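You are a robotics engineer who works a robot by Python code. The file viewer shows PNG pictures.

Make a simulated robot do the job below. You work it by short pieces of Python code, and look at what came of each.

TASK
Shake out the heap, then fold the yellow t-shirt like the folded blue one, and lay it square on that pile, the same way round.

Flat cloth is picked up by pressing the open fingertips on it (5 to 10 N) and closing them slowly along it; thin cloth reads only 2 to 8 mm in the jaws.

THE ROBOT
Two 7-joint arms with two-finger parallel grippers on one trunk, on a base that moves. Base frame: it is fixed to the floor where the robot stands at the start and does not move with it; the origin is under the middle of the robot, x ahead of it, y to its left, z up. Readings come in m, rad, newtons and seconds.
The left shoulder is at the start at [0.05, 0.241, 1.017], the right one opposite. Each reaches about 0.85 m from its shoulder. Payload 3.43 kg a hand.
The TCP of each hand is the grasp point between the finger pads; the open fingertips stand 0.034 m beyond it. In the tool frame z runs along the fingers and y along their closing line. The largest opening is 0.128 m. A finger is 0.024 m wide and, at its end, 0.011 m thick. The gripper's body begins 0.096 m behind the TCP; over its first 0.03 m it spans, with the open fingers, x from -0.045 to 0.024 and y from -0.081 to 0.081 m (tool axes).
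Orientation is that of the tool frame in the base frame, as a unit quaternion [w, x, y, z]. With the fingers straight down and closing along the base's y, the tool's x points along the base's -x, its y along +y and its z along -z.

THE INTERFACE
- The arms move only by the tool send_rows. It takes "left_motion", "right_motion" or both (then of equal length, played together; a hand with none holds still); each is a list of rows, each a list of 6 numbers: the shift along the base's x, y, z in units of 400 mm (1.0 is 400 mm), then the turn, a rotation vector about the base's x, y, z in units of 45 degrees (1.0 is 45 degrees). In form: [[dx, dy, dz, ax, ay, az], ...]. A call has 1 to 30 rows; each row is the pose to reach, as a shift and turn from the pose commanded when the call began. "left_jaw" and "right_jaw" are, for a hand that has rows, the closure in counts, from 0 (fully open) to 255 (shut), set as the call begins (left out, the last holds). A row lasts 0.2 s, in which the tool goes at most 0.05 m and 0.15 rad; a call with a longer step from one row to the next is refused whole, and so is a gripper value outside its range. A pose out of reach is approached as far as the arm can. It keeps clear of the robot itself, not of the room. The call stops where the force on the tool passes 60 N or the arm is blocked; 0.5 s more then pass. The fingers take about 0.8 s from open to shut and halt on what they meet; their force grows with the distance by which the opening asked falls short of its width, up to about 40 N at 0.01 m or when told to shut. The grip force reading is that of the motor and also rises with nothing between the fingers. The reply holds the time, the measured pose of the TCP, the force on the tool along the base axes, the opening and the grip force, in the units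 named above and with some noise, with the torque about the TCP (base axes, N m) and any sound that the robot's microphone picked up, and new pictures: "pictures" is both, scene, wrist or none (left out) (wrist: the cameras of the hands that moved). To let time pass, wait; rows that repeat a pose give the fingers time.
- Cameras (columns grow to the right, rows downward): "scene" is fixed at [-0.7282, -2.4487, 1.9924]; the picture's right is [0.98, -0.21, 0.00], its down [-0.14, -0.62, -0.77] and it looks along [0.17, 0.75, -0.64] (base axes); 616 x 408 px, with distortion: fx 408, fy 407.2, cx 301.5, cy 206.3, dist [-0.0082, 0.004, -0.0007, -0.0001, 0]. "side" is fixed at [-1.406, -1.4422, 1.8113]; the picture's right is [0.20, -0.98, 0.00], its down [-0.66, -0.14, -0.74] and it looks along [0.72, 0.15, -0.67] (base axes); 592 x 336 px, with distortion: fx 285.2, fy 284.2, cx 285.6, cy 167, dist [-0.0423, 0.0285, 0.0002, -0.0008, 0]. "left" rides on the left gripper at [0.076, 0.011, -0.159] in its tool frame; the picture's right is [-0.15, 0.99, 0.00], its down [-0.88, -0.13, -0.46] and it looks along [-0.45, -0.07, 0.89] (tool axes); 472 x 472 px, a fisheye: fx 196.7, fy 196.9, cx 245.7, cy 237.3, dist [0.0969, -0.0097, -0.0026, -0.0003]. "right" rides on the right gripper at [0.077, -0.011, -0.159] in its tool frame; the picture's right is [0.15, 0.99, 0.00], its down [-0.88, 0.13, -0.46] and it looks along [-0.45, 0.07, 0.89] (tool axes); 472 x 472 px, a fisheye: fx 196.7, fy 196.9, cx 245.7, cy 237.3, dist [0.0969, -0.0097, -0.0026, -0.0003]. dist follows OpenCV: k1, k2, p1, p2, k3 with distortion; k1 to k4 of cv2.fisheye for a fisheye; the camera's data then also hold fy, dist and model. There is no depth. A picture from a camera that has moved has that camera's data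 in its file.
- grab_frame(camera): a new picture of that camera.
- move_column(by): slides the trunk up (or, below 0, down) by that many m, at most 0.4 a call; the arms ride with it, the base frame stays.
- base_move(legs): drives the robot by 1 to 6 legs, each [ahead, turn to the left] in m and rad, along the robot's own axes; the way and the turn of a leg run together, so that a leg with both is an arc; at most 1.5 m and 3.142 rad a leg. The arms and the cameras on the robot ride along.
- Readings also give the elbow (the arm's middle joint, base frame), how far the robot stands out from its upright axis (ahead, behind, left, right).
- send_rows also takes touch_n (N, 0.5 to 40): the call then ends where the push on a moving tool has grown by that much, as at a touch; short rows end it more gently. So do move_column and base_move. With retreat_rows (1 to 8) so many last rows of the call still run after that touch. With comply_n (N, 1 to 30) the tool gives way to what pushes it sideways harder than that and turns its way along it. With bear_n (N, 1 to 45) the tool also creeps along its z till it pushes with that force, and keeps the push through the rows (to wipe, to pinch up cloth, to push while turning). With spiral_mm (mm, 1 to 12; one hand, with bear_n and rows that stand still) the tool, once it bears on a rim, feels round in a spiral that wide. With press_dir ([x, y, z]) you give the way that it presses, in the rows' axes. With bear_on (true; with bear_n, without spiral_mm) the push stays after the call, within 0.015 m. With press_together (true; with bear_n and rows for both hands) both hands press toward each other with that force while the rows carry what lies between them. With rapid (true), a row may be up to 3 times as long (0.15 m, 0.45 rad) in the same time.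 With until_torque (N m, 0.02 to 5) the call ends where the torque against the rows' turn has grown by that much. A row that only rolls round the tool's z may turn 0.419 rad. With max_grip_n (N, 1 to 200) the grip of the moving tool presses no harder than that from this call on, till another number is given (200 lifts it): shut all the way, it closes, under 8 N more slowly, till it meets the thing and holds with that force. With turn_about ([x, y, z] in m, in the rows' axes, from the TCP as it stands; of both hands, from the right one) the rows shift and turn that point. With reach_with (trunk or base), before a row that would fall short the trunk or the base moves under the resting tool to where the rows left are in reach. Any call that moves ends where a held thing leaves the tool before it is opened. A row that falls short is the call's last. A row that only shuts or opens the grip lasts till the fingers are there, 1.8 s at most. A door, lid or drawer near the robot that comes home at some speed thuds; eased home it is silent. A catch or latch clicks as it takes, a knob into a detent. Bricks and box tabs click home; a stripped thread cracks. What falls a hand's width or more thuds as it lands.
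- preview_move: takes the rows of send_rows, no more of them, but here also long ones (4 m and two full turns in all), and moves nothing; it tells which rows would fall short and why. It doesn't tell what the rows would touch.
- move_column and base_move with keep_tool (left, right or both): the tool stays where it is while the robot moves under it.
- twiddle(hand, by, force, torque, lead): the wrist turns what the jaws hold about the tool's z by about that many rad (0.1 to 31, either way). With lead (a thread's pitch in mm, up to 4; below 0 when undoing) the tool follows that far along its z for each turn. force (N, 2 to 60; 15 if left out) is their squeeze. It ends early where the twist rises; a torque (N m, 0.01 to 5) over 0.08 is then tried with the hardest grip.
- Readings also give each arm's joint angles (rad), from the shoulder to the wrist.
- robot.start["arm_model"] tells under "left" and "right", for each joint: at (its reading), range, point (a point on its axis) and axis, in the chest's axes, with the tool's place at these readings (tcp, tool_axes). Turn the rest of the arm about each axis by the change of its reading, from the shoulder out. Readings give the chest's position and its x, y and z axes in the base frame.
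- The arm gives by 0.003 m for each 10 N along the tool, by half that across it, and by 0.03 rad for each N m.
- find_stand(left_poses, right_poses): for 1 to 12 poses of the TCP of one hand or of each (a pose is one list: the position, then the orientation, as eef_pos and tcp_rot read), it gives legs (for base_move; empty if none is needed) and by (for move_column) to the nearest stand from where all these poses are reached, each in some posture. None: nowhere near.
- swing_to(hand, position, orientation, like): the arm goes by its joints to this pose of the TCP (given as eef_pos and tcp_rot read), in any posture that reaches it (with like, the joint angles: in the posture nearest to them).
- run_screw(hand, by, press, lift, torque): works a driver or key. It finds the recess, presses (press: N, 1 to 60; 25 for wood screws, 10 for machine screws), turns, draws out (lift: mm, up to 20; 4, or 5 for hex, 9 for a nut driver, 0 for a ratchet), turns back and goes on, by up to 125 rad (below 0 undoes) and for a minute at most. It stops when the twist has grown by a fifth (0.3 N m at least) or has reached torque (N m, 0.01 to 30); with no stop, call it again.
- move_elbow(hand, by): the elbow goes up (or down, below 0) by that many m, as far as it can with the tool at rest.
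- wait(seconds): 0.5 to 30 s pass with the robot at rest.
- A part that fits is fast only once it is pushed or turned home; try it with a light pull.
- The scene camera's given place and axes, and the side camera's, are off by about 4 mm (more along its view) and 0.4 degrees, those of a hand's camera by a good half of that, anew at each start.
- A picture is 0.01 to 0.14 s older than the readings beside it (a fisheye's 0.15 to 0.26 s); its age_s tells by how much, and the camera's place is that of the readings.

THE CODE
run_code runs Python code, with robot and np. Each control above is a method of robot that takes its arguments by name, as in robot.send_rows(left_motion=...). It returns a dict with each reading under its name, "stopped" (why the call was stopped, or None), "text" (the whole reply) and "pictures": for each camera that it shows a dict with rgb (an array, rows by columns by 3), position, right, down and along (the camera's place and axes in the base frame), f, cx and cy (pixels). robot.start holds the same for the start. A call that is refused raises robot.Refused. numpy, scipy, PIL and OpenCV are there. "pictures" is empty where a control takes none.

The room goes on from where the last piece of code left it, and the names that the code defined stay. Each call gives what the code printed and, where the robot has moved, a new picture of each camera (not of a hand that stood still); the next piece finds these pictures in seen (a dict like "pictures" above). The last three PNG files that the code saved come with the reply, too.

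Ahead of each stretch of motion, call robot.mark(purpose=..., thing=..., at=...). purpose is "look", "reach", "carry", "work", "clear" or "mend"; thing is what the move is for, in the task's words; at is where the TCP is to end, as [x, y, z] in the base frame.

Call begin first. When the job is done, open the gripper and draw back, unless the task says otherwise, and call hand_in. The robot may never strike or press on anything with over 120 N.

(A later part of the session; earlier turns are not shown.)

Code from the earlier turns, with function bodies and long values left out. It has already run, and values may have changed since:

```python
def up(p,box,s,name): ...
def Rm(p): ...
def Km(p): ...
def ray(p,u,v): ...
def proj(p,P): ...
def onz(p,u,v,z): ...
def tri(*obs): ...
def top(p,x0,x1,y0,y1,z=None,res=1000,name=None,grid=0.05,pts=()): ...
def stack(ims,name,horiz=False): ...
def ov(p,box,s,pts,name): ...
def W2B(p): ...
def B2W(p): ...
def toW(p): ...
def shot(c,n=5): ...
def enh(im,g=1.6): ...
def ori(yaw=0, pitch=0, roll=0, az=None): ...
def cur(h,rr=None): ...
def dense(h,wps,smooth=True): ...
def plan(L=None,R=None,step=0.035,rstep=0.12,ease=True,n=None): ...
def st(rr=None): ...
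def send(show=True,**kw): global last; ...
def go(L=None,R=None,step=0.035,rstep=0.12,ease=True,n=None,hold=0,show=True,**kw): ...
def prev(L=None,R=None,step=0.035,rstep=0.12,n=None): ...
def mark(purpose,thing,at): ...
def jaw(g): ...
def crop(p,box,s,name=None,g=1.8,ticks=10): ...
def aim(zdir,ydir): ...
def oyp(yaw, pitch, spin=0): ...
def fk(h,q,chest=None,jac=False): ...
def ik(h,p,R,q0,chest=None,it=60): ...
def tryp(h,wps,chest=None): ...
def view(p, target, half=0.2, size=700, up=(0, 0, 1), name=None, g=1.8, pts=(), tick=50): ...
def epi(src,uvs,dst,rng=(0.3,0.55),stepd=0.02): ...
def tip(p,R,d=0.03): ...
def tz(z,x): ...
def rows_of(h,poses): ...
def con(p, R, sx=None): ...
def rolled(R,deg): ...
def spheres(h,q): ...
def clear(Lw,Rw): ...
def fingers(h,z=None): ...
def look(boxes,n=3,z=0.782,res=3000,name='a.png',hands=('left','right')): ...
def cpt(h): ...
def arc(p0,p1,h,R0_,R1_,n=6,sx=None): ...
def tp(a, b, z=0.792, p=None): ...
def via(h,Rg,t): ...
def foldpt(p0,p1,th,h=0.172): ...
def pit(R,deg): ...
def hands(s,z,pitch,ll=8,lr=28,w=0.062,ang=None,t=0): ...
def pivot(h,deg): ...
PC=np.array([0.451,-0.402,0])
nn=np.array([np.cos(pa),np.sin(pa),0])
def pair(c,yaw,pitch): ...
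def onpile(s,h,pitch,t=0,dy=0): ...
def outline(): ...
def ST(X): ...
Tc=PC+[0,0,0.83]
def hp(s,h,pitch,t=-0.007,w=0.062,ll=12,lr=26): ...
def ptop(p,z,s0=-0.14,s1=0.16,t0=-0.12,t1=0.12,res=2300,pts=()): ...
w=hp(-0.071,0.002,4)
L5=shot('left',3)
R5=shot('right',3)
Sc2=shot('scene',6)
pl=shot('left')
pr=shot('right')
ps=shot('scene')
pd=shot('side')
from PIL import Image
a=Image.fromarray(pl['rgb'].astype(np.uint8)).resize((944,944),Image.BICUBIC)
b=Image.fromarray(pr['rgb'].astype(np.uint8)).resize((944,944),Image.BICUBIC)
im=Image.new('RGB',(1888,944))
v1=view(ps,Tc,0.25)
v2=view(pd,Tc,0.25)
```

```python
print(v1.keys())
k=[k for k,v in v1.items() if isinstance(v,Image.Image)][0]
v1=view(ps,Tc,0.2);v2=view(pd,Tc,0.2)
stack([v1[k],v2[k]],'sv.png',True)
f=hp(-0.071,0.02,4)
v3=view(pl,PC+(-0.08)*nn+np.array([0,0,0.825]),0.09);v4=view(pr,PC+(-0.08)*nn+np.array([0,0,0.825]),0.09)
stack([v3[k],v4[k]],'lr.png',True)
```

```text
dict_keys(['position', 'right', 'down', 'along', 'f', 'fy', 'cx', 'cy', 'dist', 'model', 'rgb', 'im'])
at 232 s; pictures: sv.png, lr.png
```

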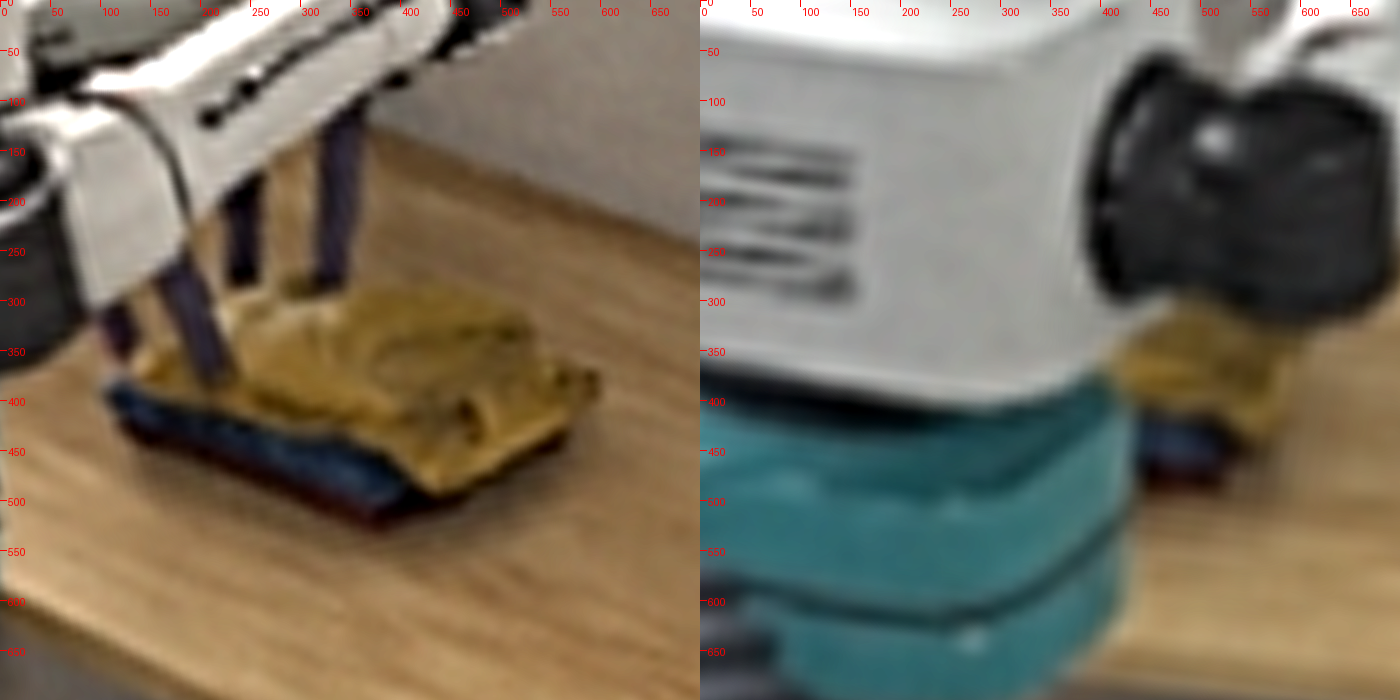

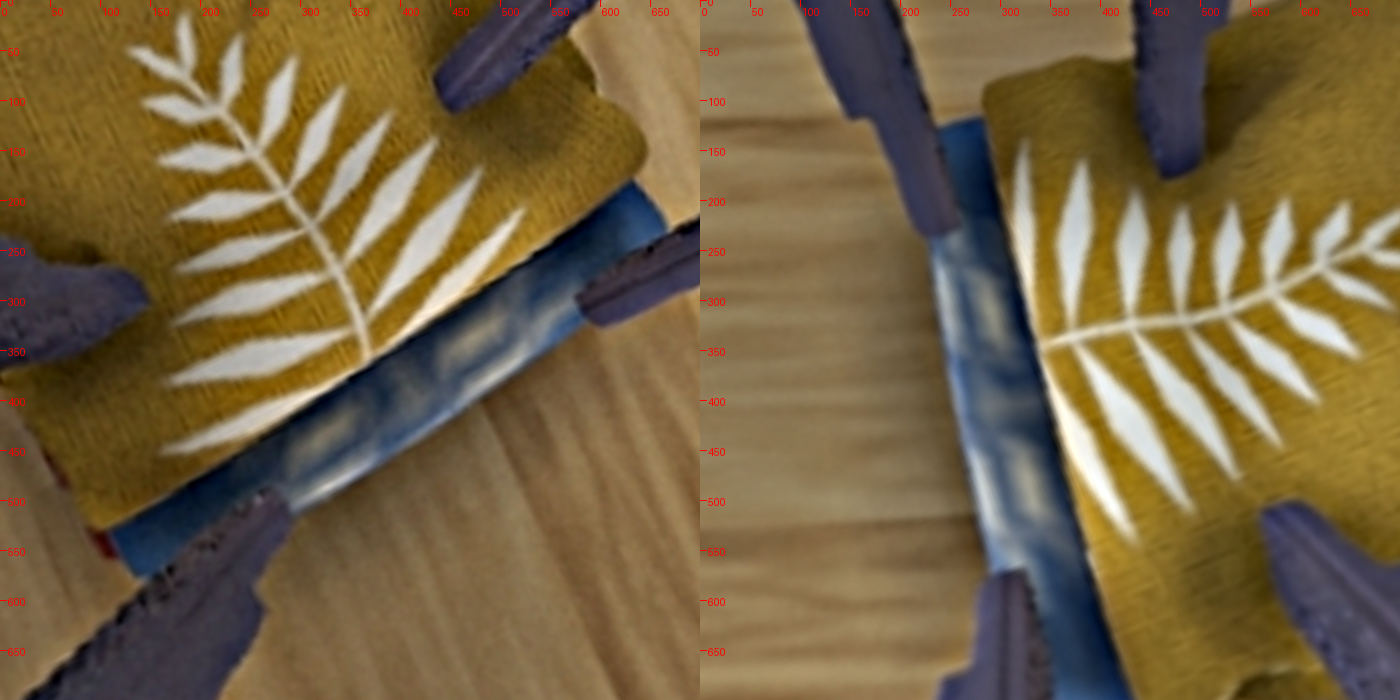

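```python
w=hp(-0.071,0.0175,10)
mark('mend','yellow t-shirt',w[0][0])
print([np.round(x[0],4) for x in w],[np.round(cur(h)[0],4) for h in ('left','right')])
print(prev([w[0]],[w[1]]))
```

```text
[array([ 0.4913, -0.3168,  0.8639]), array([ 0.3641, -0.3388,  0.8639])] [array([ 0.492 , -0.321 ,  0.8671]), array([ 0.3647, -0.3424,  0.8655])]
every row is in reach
None
at 232 s; pictures: scene, side
```

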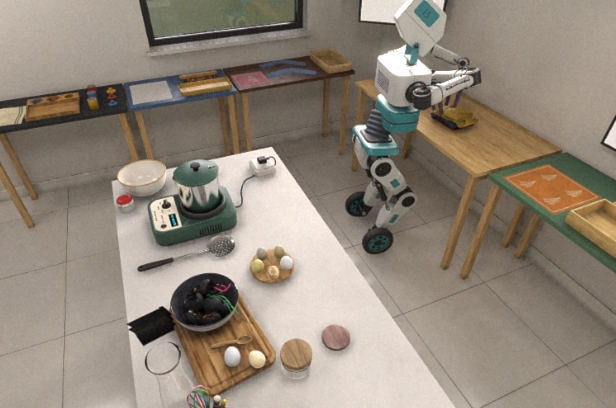

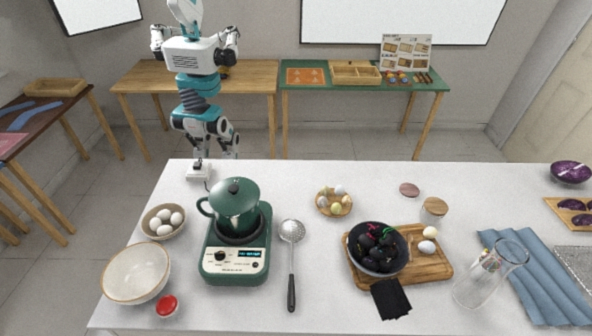

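```python
go([w[0]],[w[1]],n=2,hold=4,ease=False,left_jaw=255,right_jaw=255,max_grip_n=7)
for h in ('left','right'):
    print(h,[np.round(ST(x),4) for x in fingers(h)][::2])
def look():
    global pl,pr,ps
    pl=shot('left');pr=shot('right');ps=shot('scene')
    a=Image.fromarray(pl['rgb'].astype(np.uint8)).resize((944,944),Image.BICUBIC);b=Image.fromarray(pr['rgb'].astype(np.uint8)).resize((944,944),Image.BICUBIC)
    stack([a,b],'lr.png',True)
    view(ps,Tc,0.2)['im'].save('sv.png')
look()
```

```text
NOTE ["left joints allow a turn about the tool's z of: [0.873, -5.236]", "right joints allow a turn about the tool's z of: [1.745, -1.047]"]
left [ 0.4913 -0.3171  0.8648] z [-0.18 -0.2  -0.96] y [-0.17  0.97 -0.17] F [1.1 0.2 5.4] gap 0.0132 g 4.6 q [ 1.74  0.71 -1.9   1.52 -1.15  1.3  -2.08] el [ 0.35 -0.04  1.15]
right [ 0.3643 -0.3392  0.8648] z [ 0.46 -0.08 -0.89] y [ 0.16 -0.97  0.17] F [ 0.2 -3.7  4.2] gap 0.013 g 4.5 q [ 1.78 -0.27 -1.84  1.71 -1.86  1.41  1.64] el [ 0.28 -0.6   1.17]
t 235.3 chest [-0.0217 -0.3996  1.1163]
left [array([-0.0642,  0.0588,  0.8307]), array([-0.065 ,  0.0354,  0.8357]), array([-0.0772,  0.0588,  0.8284]), array([-0.078 ,  0.0353,  0.8334])]
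right [array([-0.0768, -0.0707,  0.8284]), array([-0.0785, -0.0491,  0.8387]), array([-0.064 , -0.0708,  0.8307]), array([-0.0657, -0.0492,  0.841 ])]
at 236 s; pictures: scene, right, left, side, lr.png, sv.png
```

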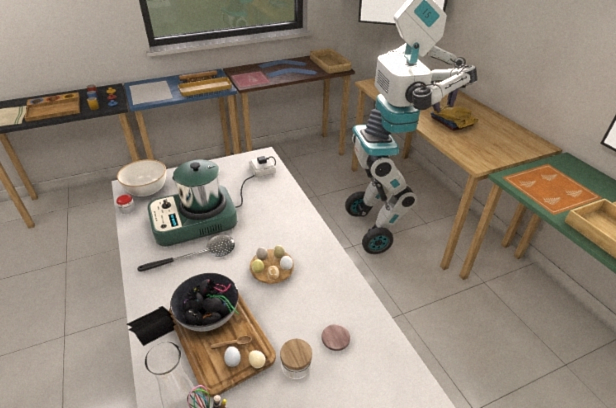

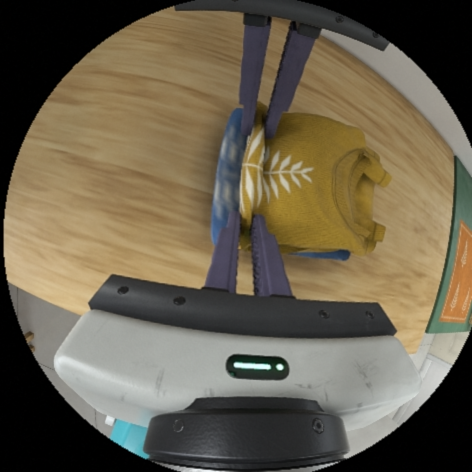

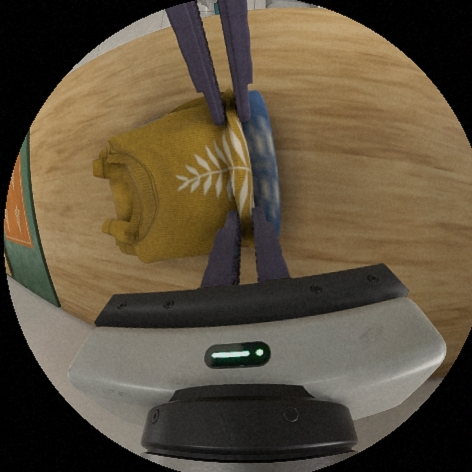

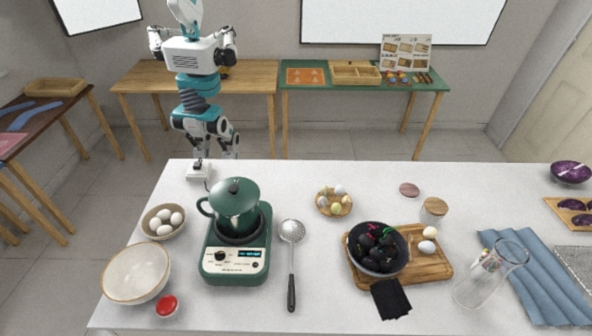

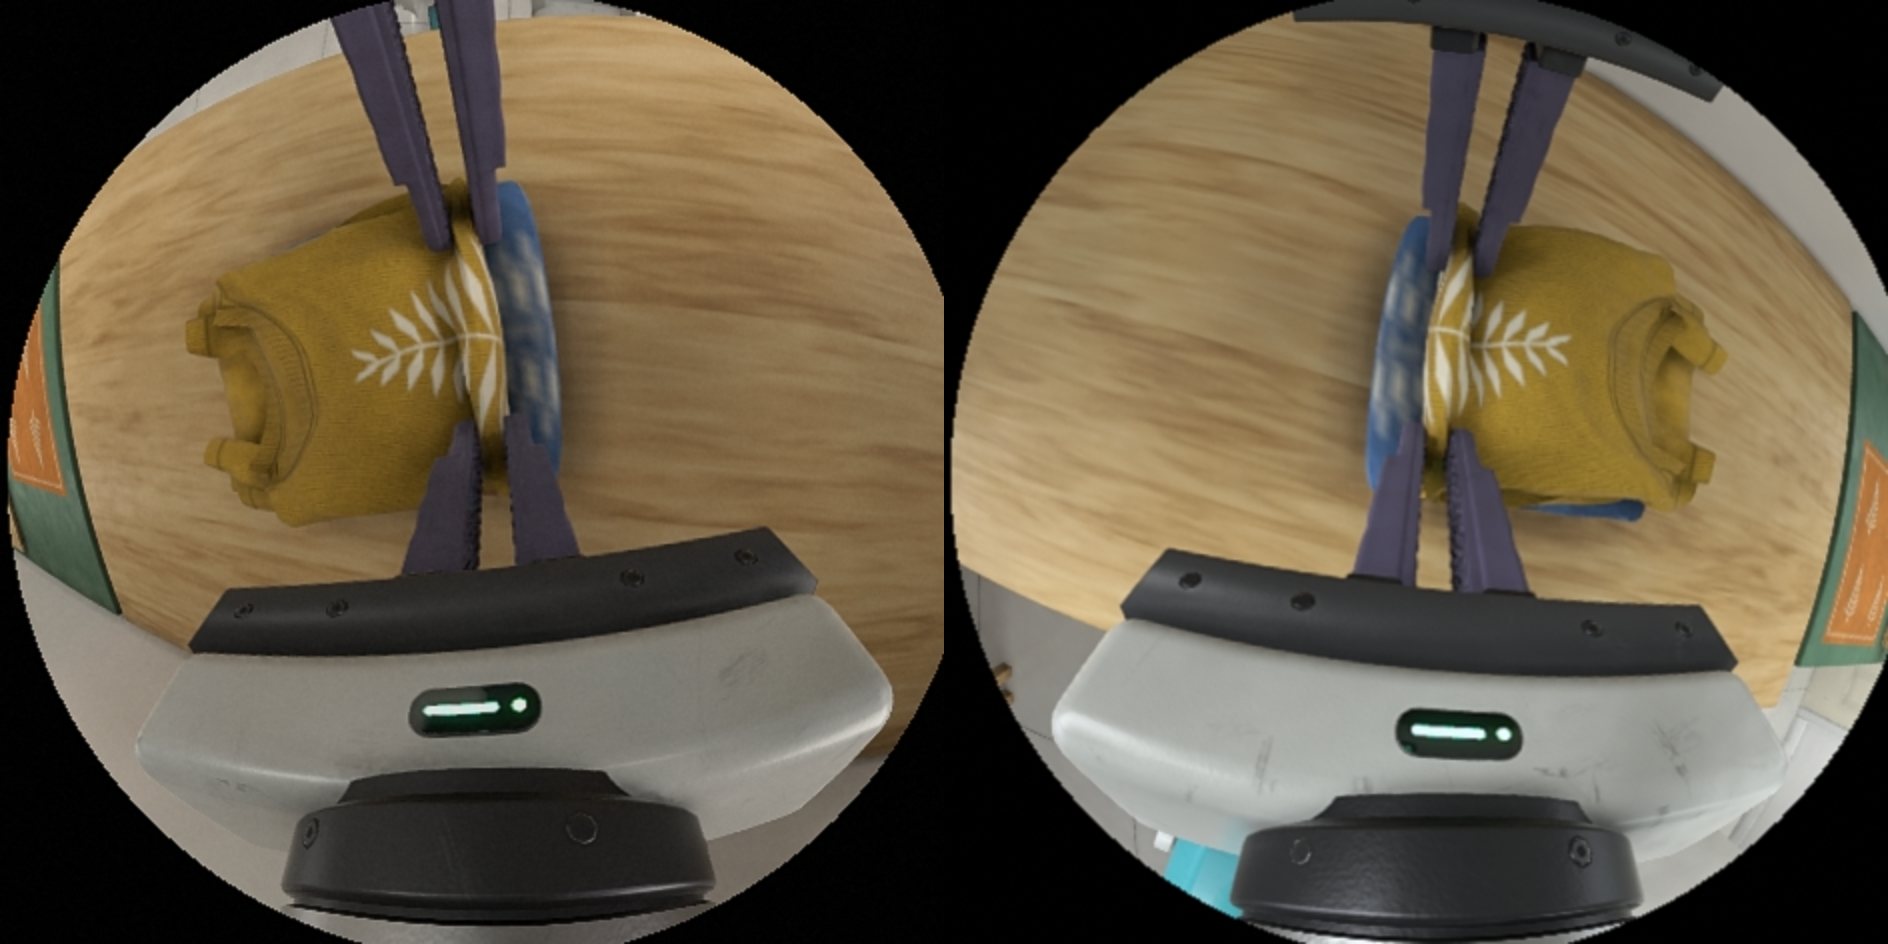

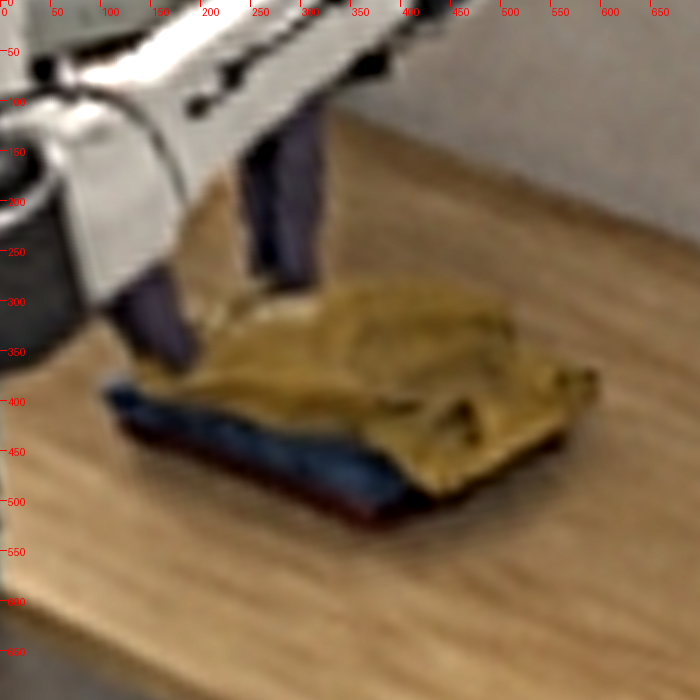

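```python
a=ptop(pl,0.825);b=ptop(pr,0.825)
print(type(a))
stack([a,b],'pt.png',True)
```

```text
<class 'PIL.Image.Image'>
at 236 s; pictures: pt.png
```

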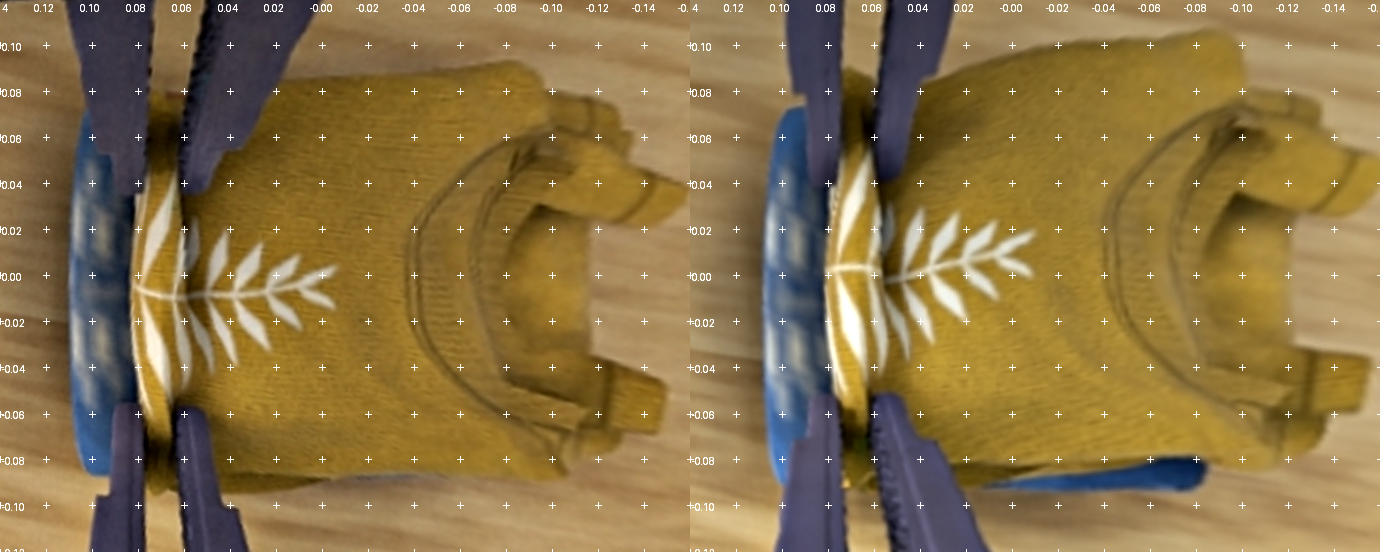

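```python
w1=hp(-0.076,0.028,8);w2=hp(-0.097,0.030,4)
mark('mend','yellow t-shirt',w2[0][0])
go([w1[0],w2[0]],[w1[1],w2[1]],n=6,max_grip_n=15,left_jaw=255,right_jaw=255)
look()
stack([ptop(pl,0.825),ptop(pr,0.825)],'pt.png',True)
```

```text
NOTE ["left joints allow a turn about the tool's z of: [0.873, -5.236]", "right joints allow a turn about the tool's z of: [1.745, -1.745]"]
left [ 0.4874 -0.2943  0.8742] z [-0.2  -0.1  -0.98] y [-0.17  0.98 -0.06] F [-0.1 -0.9  1.6] gap 0.0076 g 23.8 q [ 1.78  0.7  -1.92  1.52 -1.17  1.4  -2.05] el [ 0.35 -0.04  1.16]
right [ 0.3603 -0.3159  0.8749] z [ 0.44  0.02 -0.9 ] y [ 0.17 -0.98  0.06] F [ 0.4 -4.3 -0.8] gap 0.0062 g 22.2 q [ 1.77 -0.26 -1.79  1.72 -1.88  1.36  1.67] el [ 0.28 -0.61  1.17]
t 237.5 chest [-0.0212 -0.3995  1.1163]
at 238 s; pictures: scene, right, left, side, lr.png, sv.png, pt.png
```

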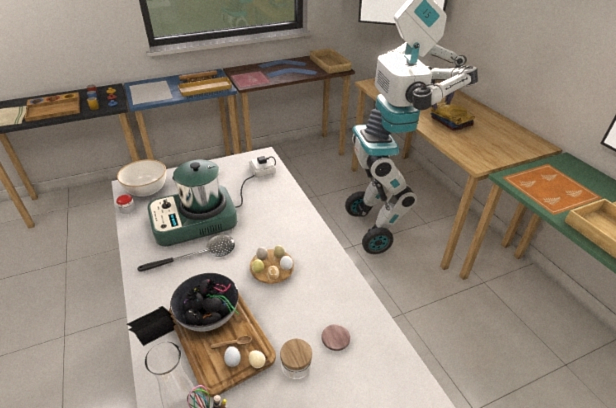

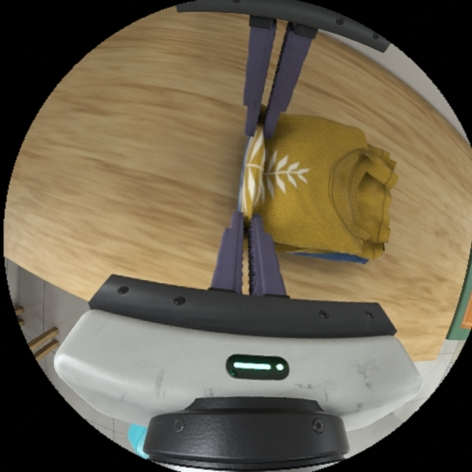

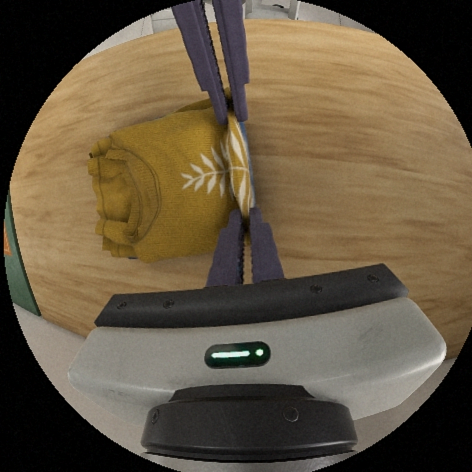

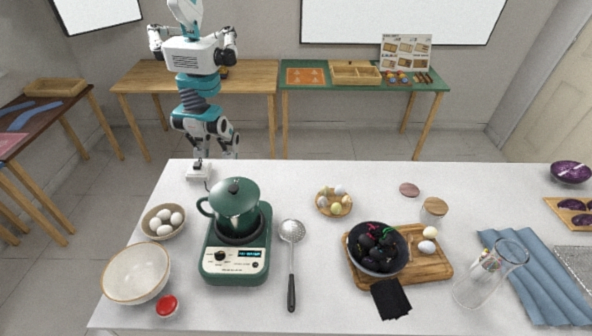

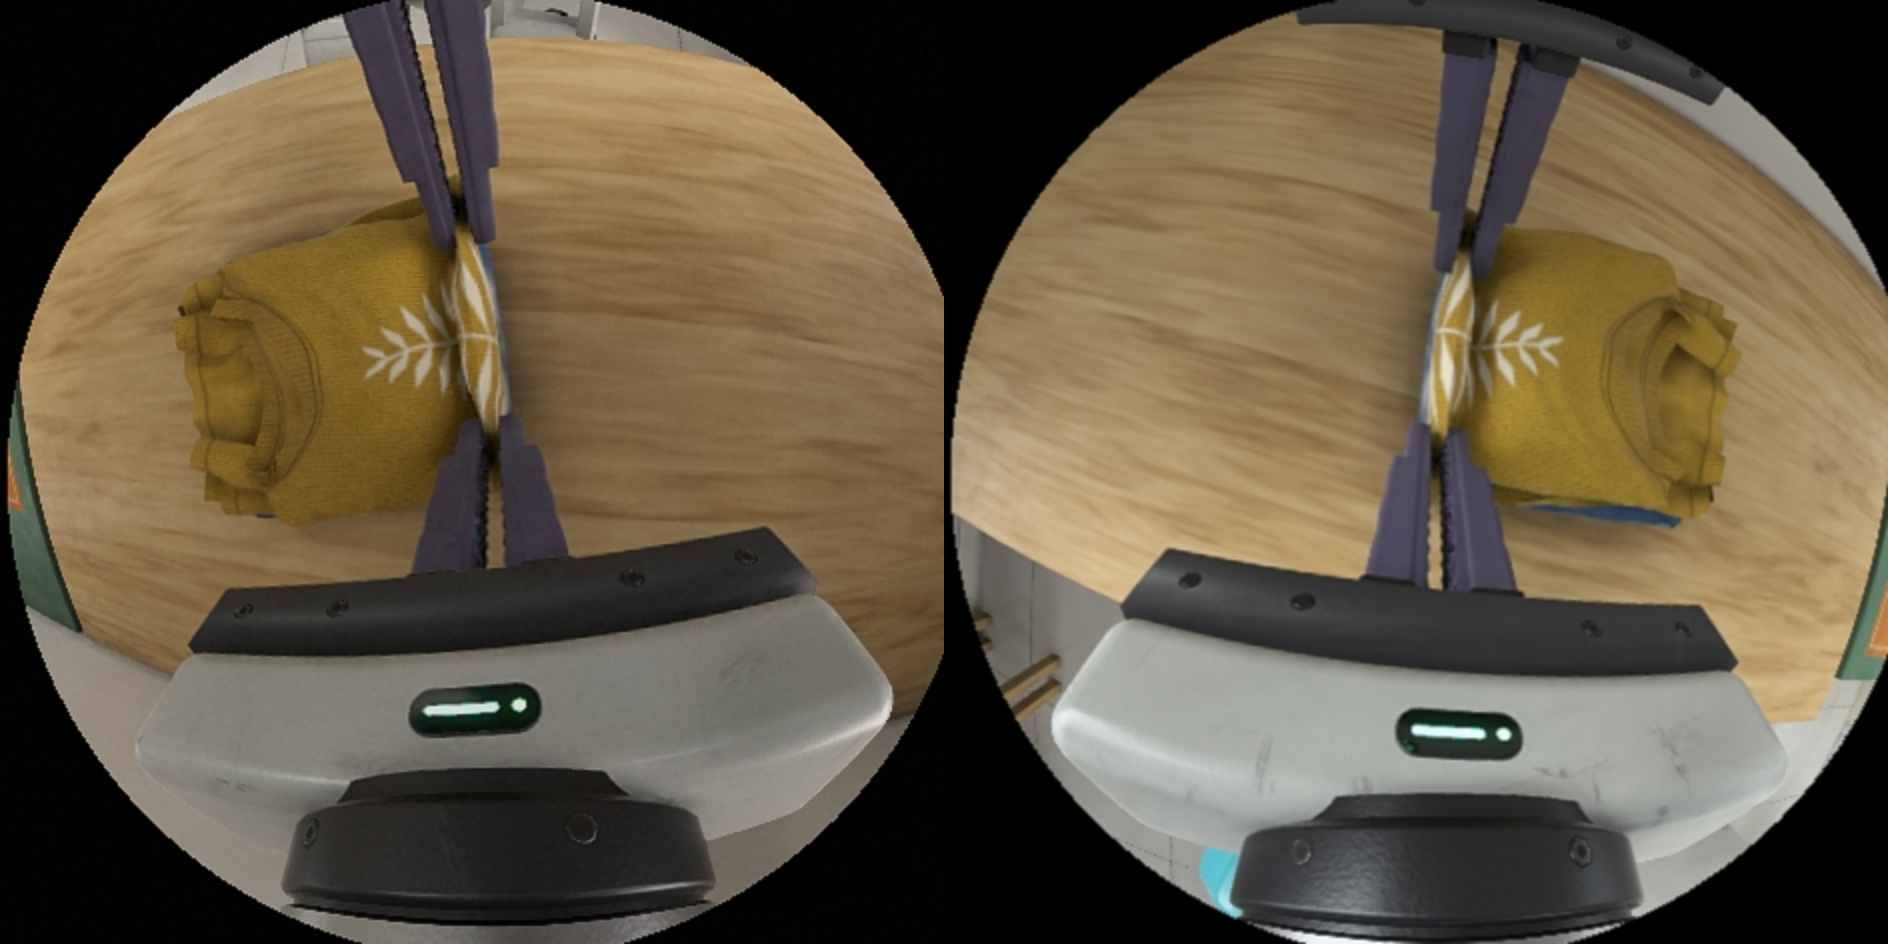

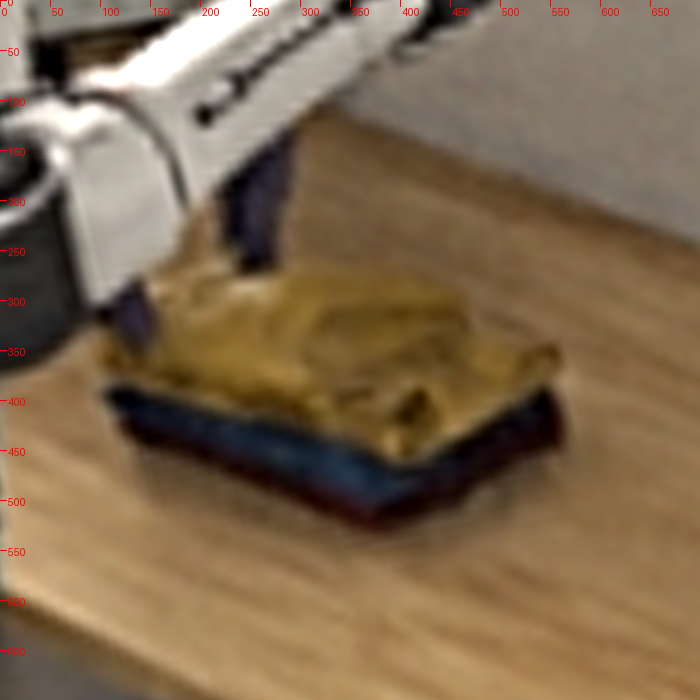

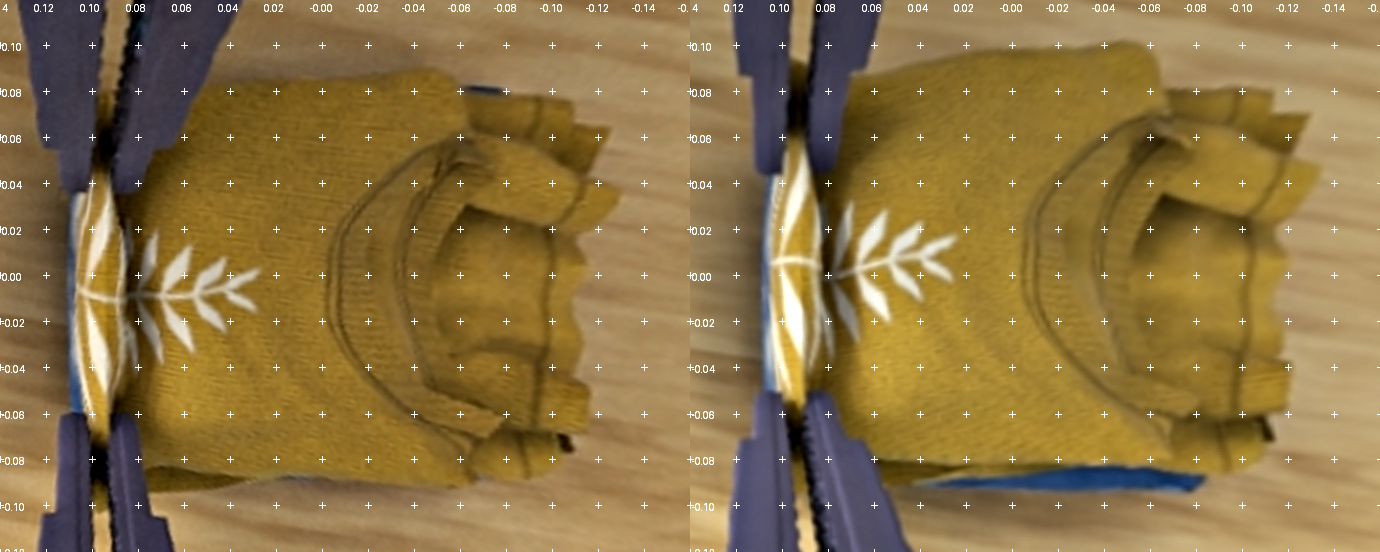

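```python
w3=hp(-0.100,0.018,-2)
w4=hp(-0.086,0.022,-8);w5=hp(-0.082,0.028,-8);w6=hp(-0.085,0.10,-4)
print(prev([w3[0],w4[0],w5[0],w6[0]],[w3[1],w4[1],w5[1],w6[1]]))
print([clear(x[0],x[1]) for x in (w3,w4,w6)])
```

```text
every row is in reach
None
Traceback (most recent call last):
  File "code99", line 4, in <module>
    print([clear(x[0],x[1]) for x in (w3,w4,w6)])
           ~~~~~^^^^^^^^^^^
  File "code53", line 15, in clear
    A=(pl[0]+(np.array(a[0])-pl[0])*s,Slerp([0,1],Ro.concatenate([pl[1],a[1]]))(s)); B=(pr[0]+(np.array(b[0])-pr[0])*s,Slerp([0,1],Ro.concatenate([pr[1],b[1]]))(s))
                                                  ~~~~~~~~~~~~~~^^^^^^^^^^^^^^
TypeError: input must contain Rotation objects only
at 238 s; pictures: scene, side
```

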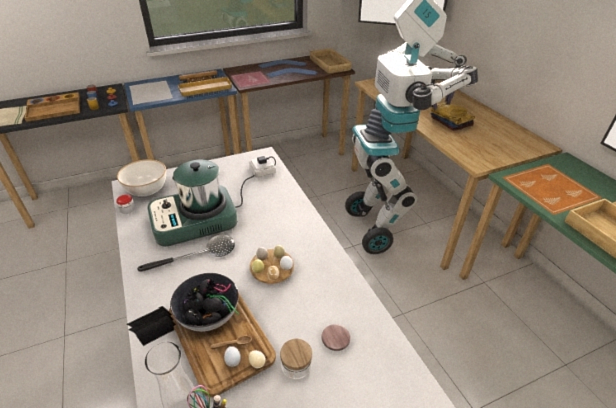

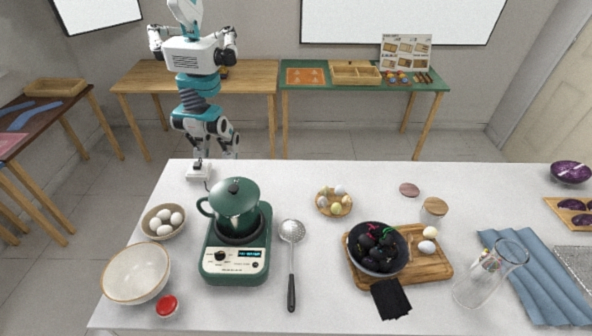

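```python
print(clear([w3[0],w4[0],w6[0]],[w3[1],w4[1],w6[1]]))
mark('mend','yellow t-shirt',w3[0][0])
go([w3[0]],[w3[1]],n=3)
mark('mend','yellow t-shirt',w4[0][0])
go([w4[0]],[w4[1]],n=4,ease=False,left_jaw=jaw(0.052),right_jaw=jaw(0.052),max_grip_n=200)
look()
stack([ptop(pl,0.825),ptop(pr,0.825)],'pt.png',True)
```

```text
gaps [0.046, 0.046, 0.046, 0.046, 0.046, 0.046]
None
NOTE ["left joints allow a turn about the tool's z of: [1.047, -5.236]", "right joints allow a turn about the tool's z of: [1.745, -2.967]"]
left [ 0.4877 -0.2956  0.868 ] z [-0.21 -0.01 -0.98] y [-0.16  0.99  0.03] F [ 0.3 -0.4  6.6] gap 0.0076 g 23.2 q [ 1.78  0.63 -1.95  1.48 -1.19  1.45 -2.01] el [ 0.36 -0.06  1.16]
right [ 0.3598 -0.3171  0.8672] z [ 0.43  0.11 -0.9 ] y [ 0.17 -0.98 -0.04] F [-0.6 -2.2  6.2] gap 0.0062 g 22.7 q [ 1.73 -0.18 -1.8   1.78 -1.94  1.28  1.7 ] el [ 0.29 -0.63  1.16]
t 238.5 chest [-0.0222 -0.3994  1.1164]
NOTE ["left joints allow a turn about the tool's z of: [1.047, -5.061]", "right joints allow a turn about the tool's z of: [2.094, -4.189]"]
left [ 0.4905 -0.3099  0.8703] z [-0.22  0.1  -0.97] y [-0.17  0.98  0.14] F [-1.2  7.4 10.7] gap 0.051 g 0.1 q [ 1.78  0.5  -1.96  1.37 -1.19  1.53 -1.97] el [ 0.37 -0.1   1.17]
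right [ 0.3622 -0.3328  0.8697] z [ 0.41  0.2  -0.89] y [ 0.17 -0.98 -0.14] F [-0.8  2.   6.8] gap 0.0513 g 0.0 q [ 1.71 -0.05 -1.79  1.88 -2.    1.2   1.73] el [ 0.29 -0.67  1.15]
t 239.8 chest [-0.0224 -0.3987  1.1164]
at 240 s; pictures: scene, right, left, side, lr.png, sv.png, pt.png
```

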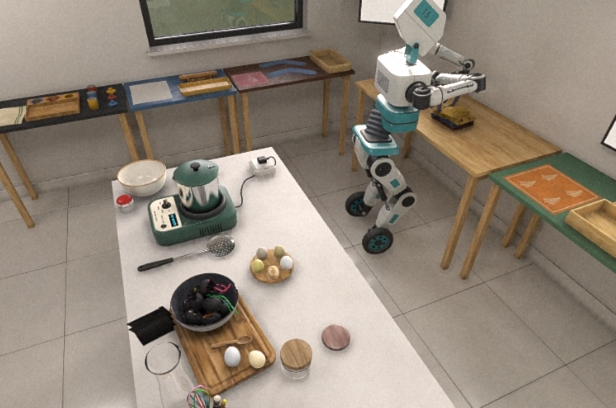

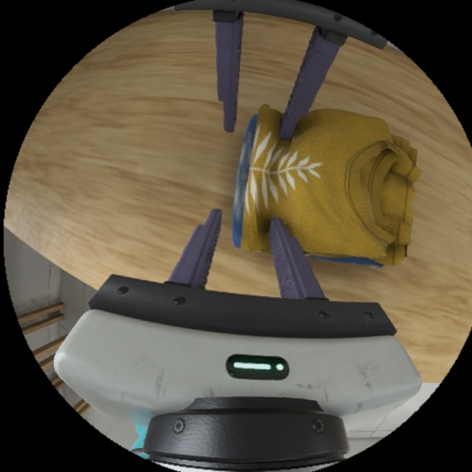

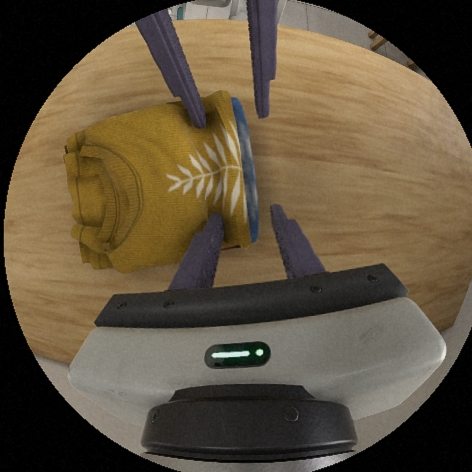

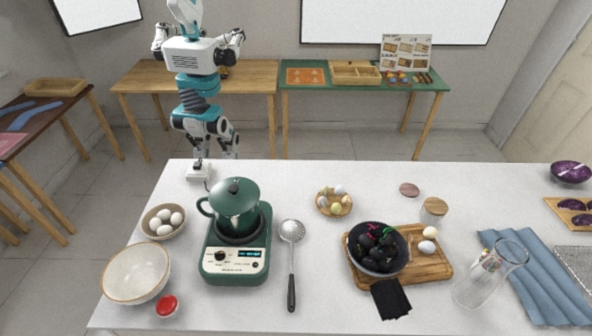

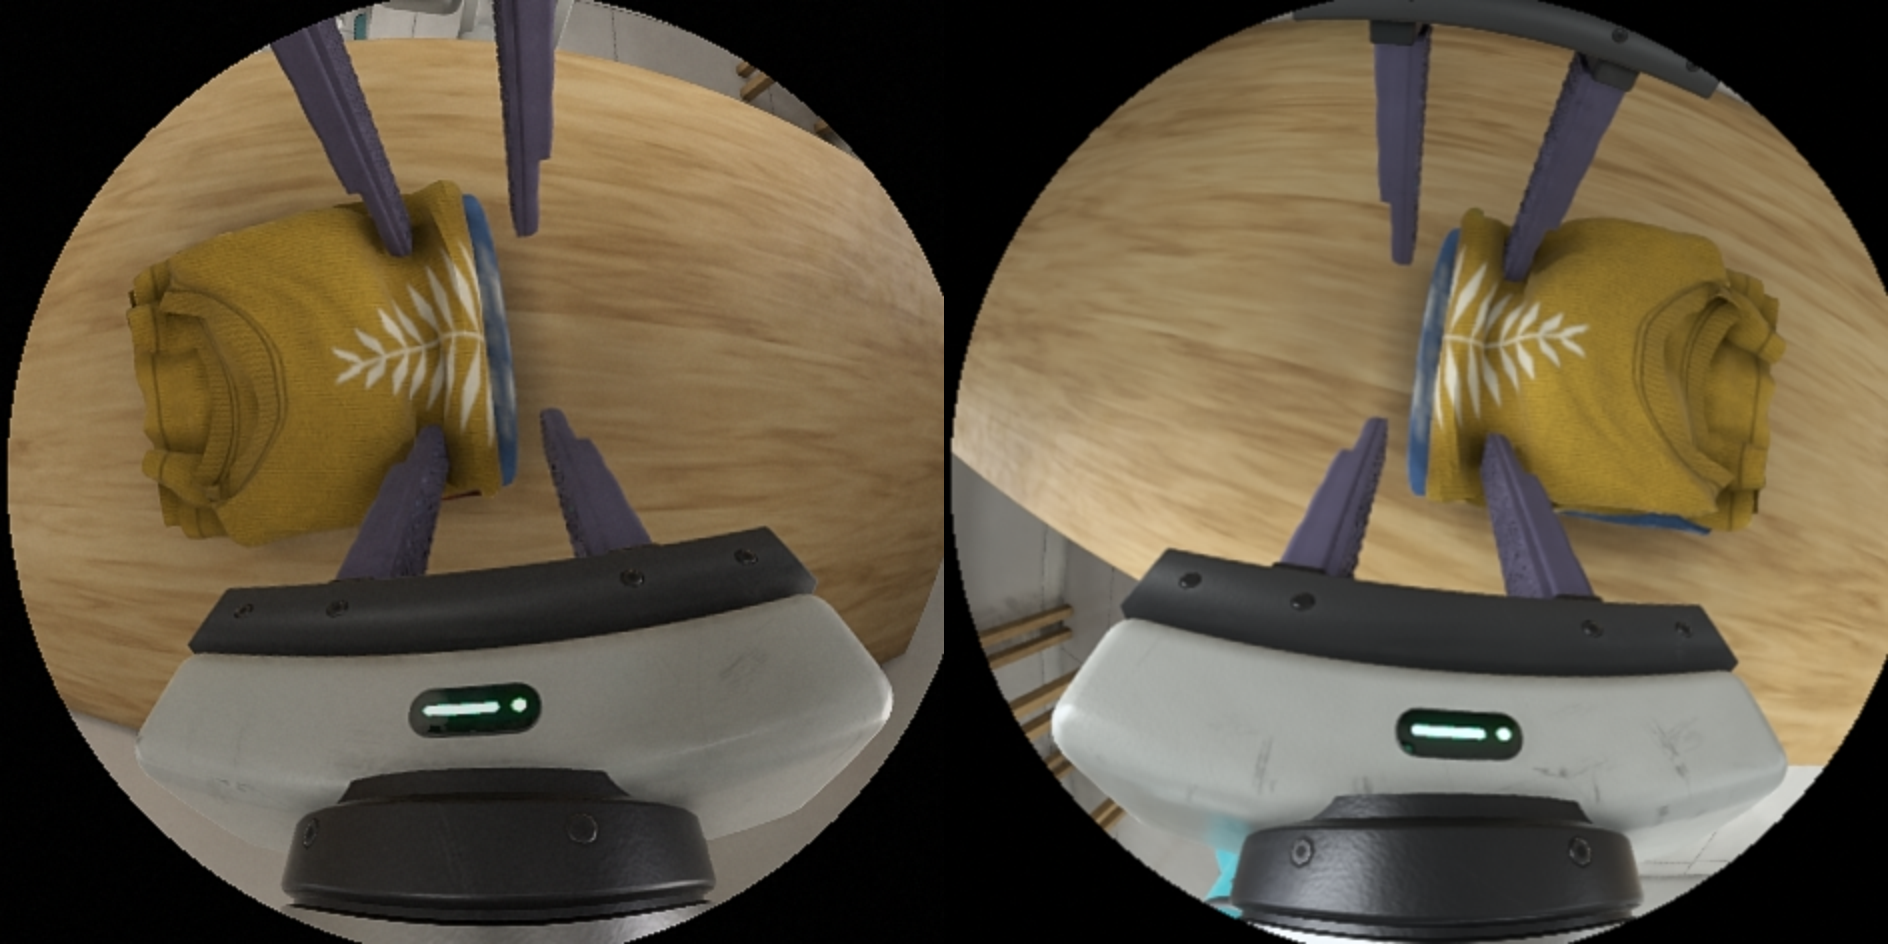

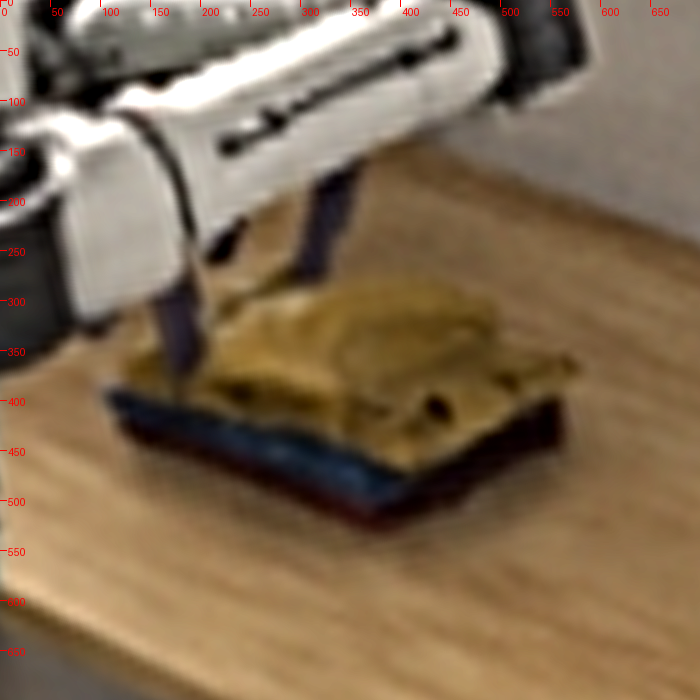

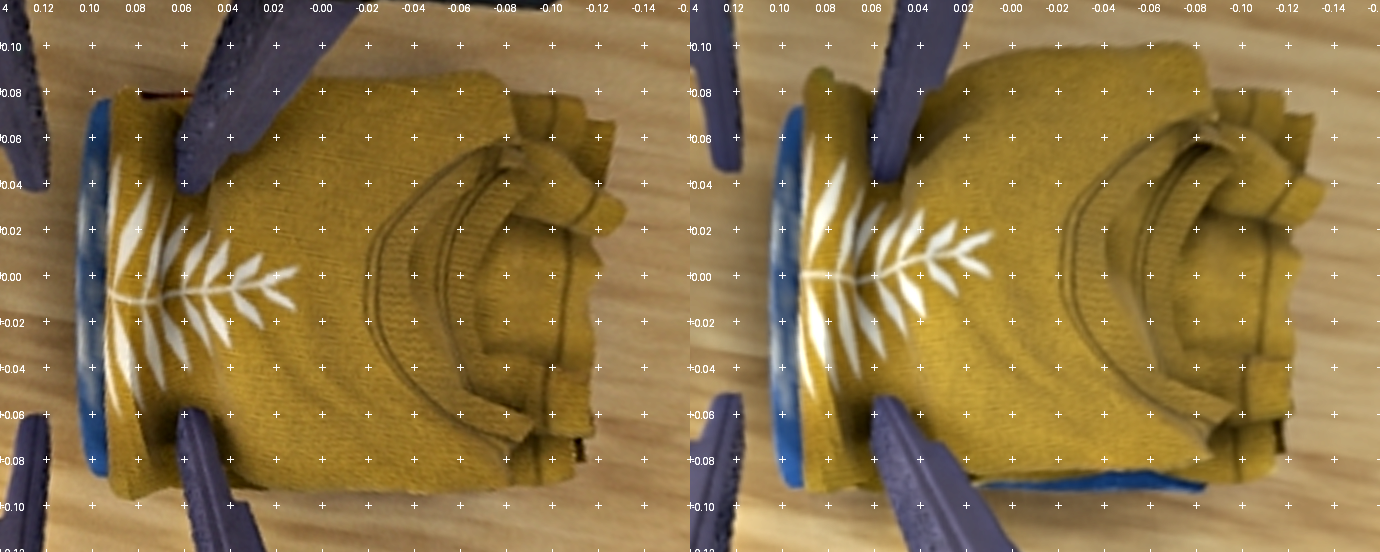

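```python
w5=hp(-0.094,0.025,-8);w6=hp(-0.098,0.045,-6);w7=hp(-0.085,0.12,-4)
mark('clear','yellow t-shirt',w7[0][0])
go([w5[0],w6[0],w7[0]],[w5[1],w6[1],w7[1]],n=9)
look()
stack([ptop(pl,0.825),ptop(pr,0.825)],'pt.png',True)
```

```text
NOTE ["left joints allow a turn about the tool's z of: [1.047, -5.236]", "right joints allow a turn about the tool's z of: [1.396, -4.538]"]
left [ 0.4909 -0.3145  0.9615] z [-0.22  0.04 -0.97] y [-0.17  0.98  0.08] F [ 0.2  1.2 -2. ] gap 0.0516 g 0.2 q [ 1.92  0.53 -1.9   1.37 -1.08  1.66 -1.98] el [ 0.36 -0.09  1.21]
right [ 0.3649 -0.3359  0.9624] z [ 0.41  0.13 -0.9 ] y [ 0.17 -0.98 -0.07] F [ 0.4 -2.8 -2. ] gap 0.0516 g 0.1 q [ 1.88 -0.06 -1.61  1.83 -1.73  1.36  1.59] el [ 0.28 -0.67  1.21]
t 242.6 chest [-0.0211 -0.3994  1.1163]
at 243 s; pictures: scene, right, left, side, lr.png, sv.png, pt.png
```

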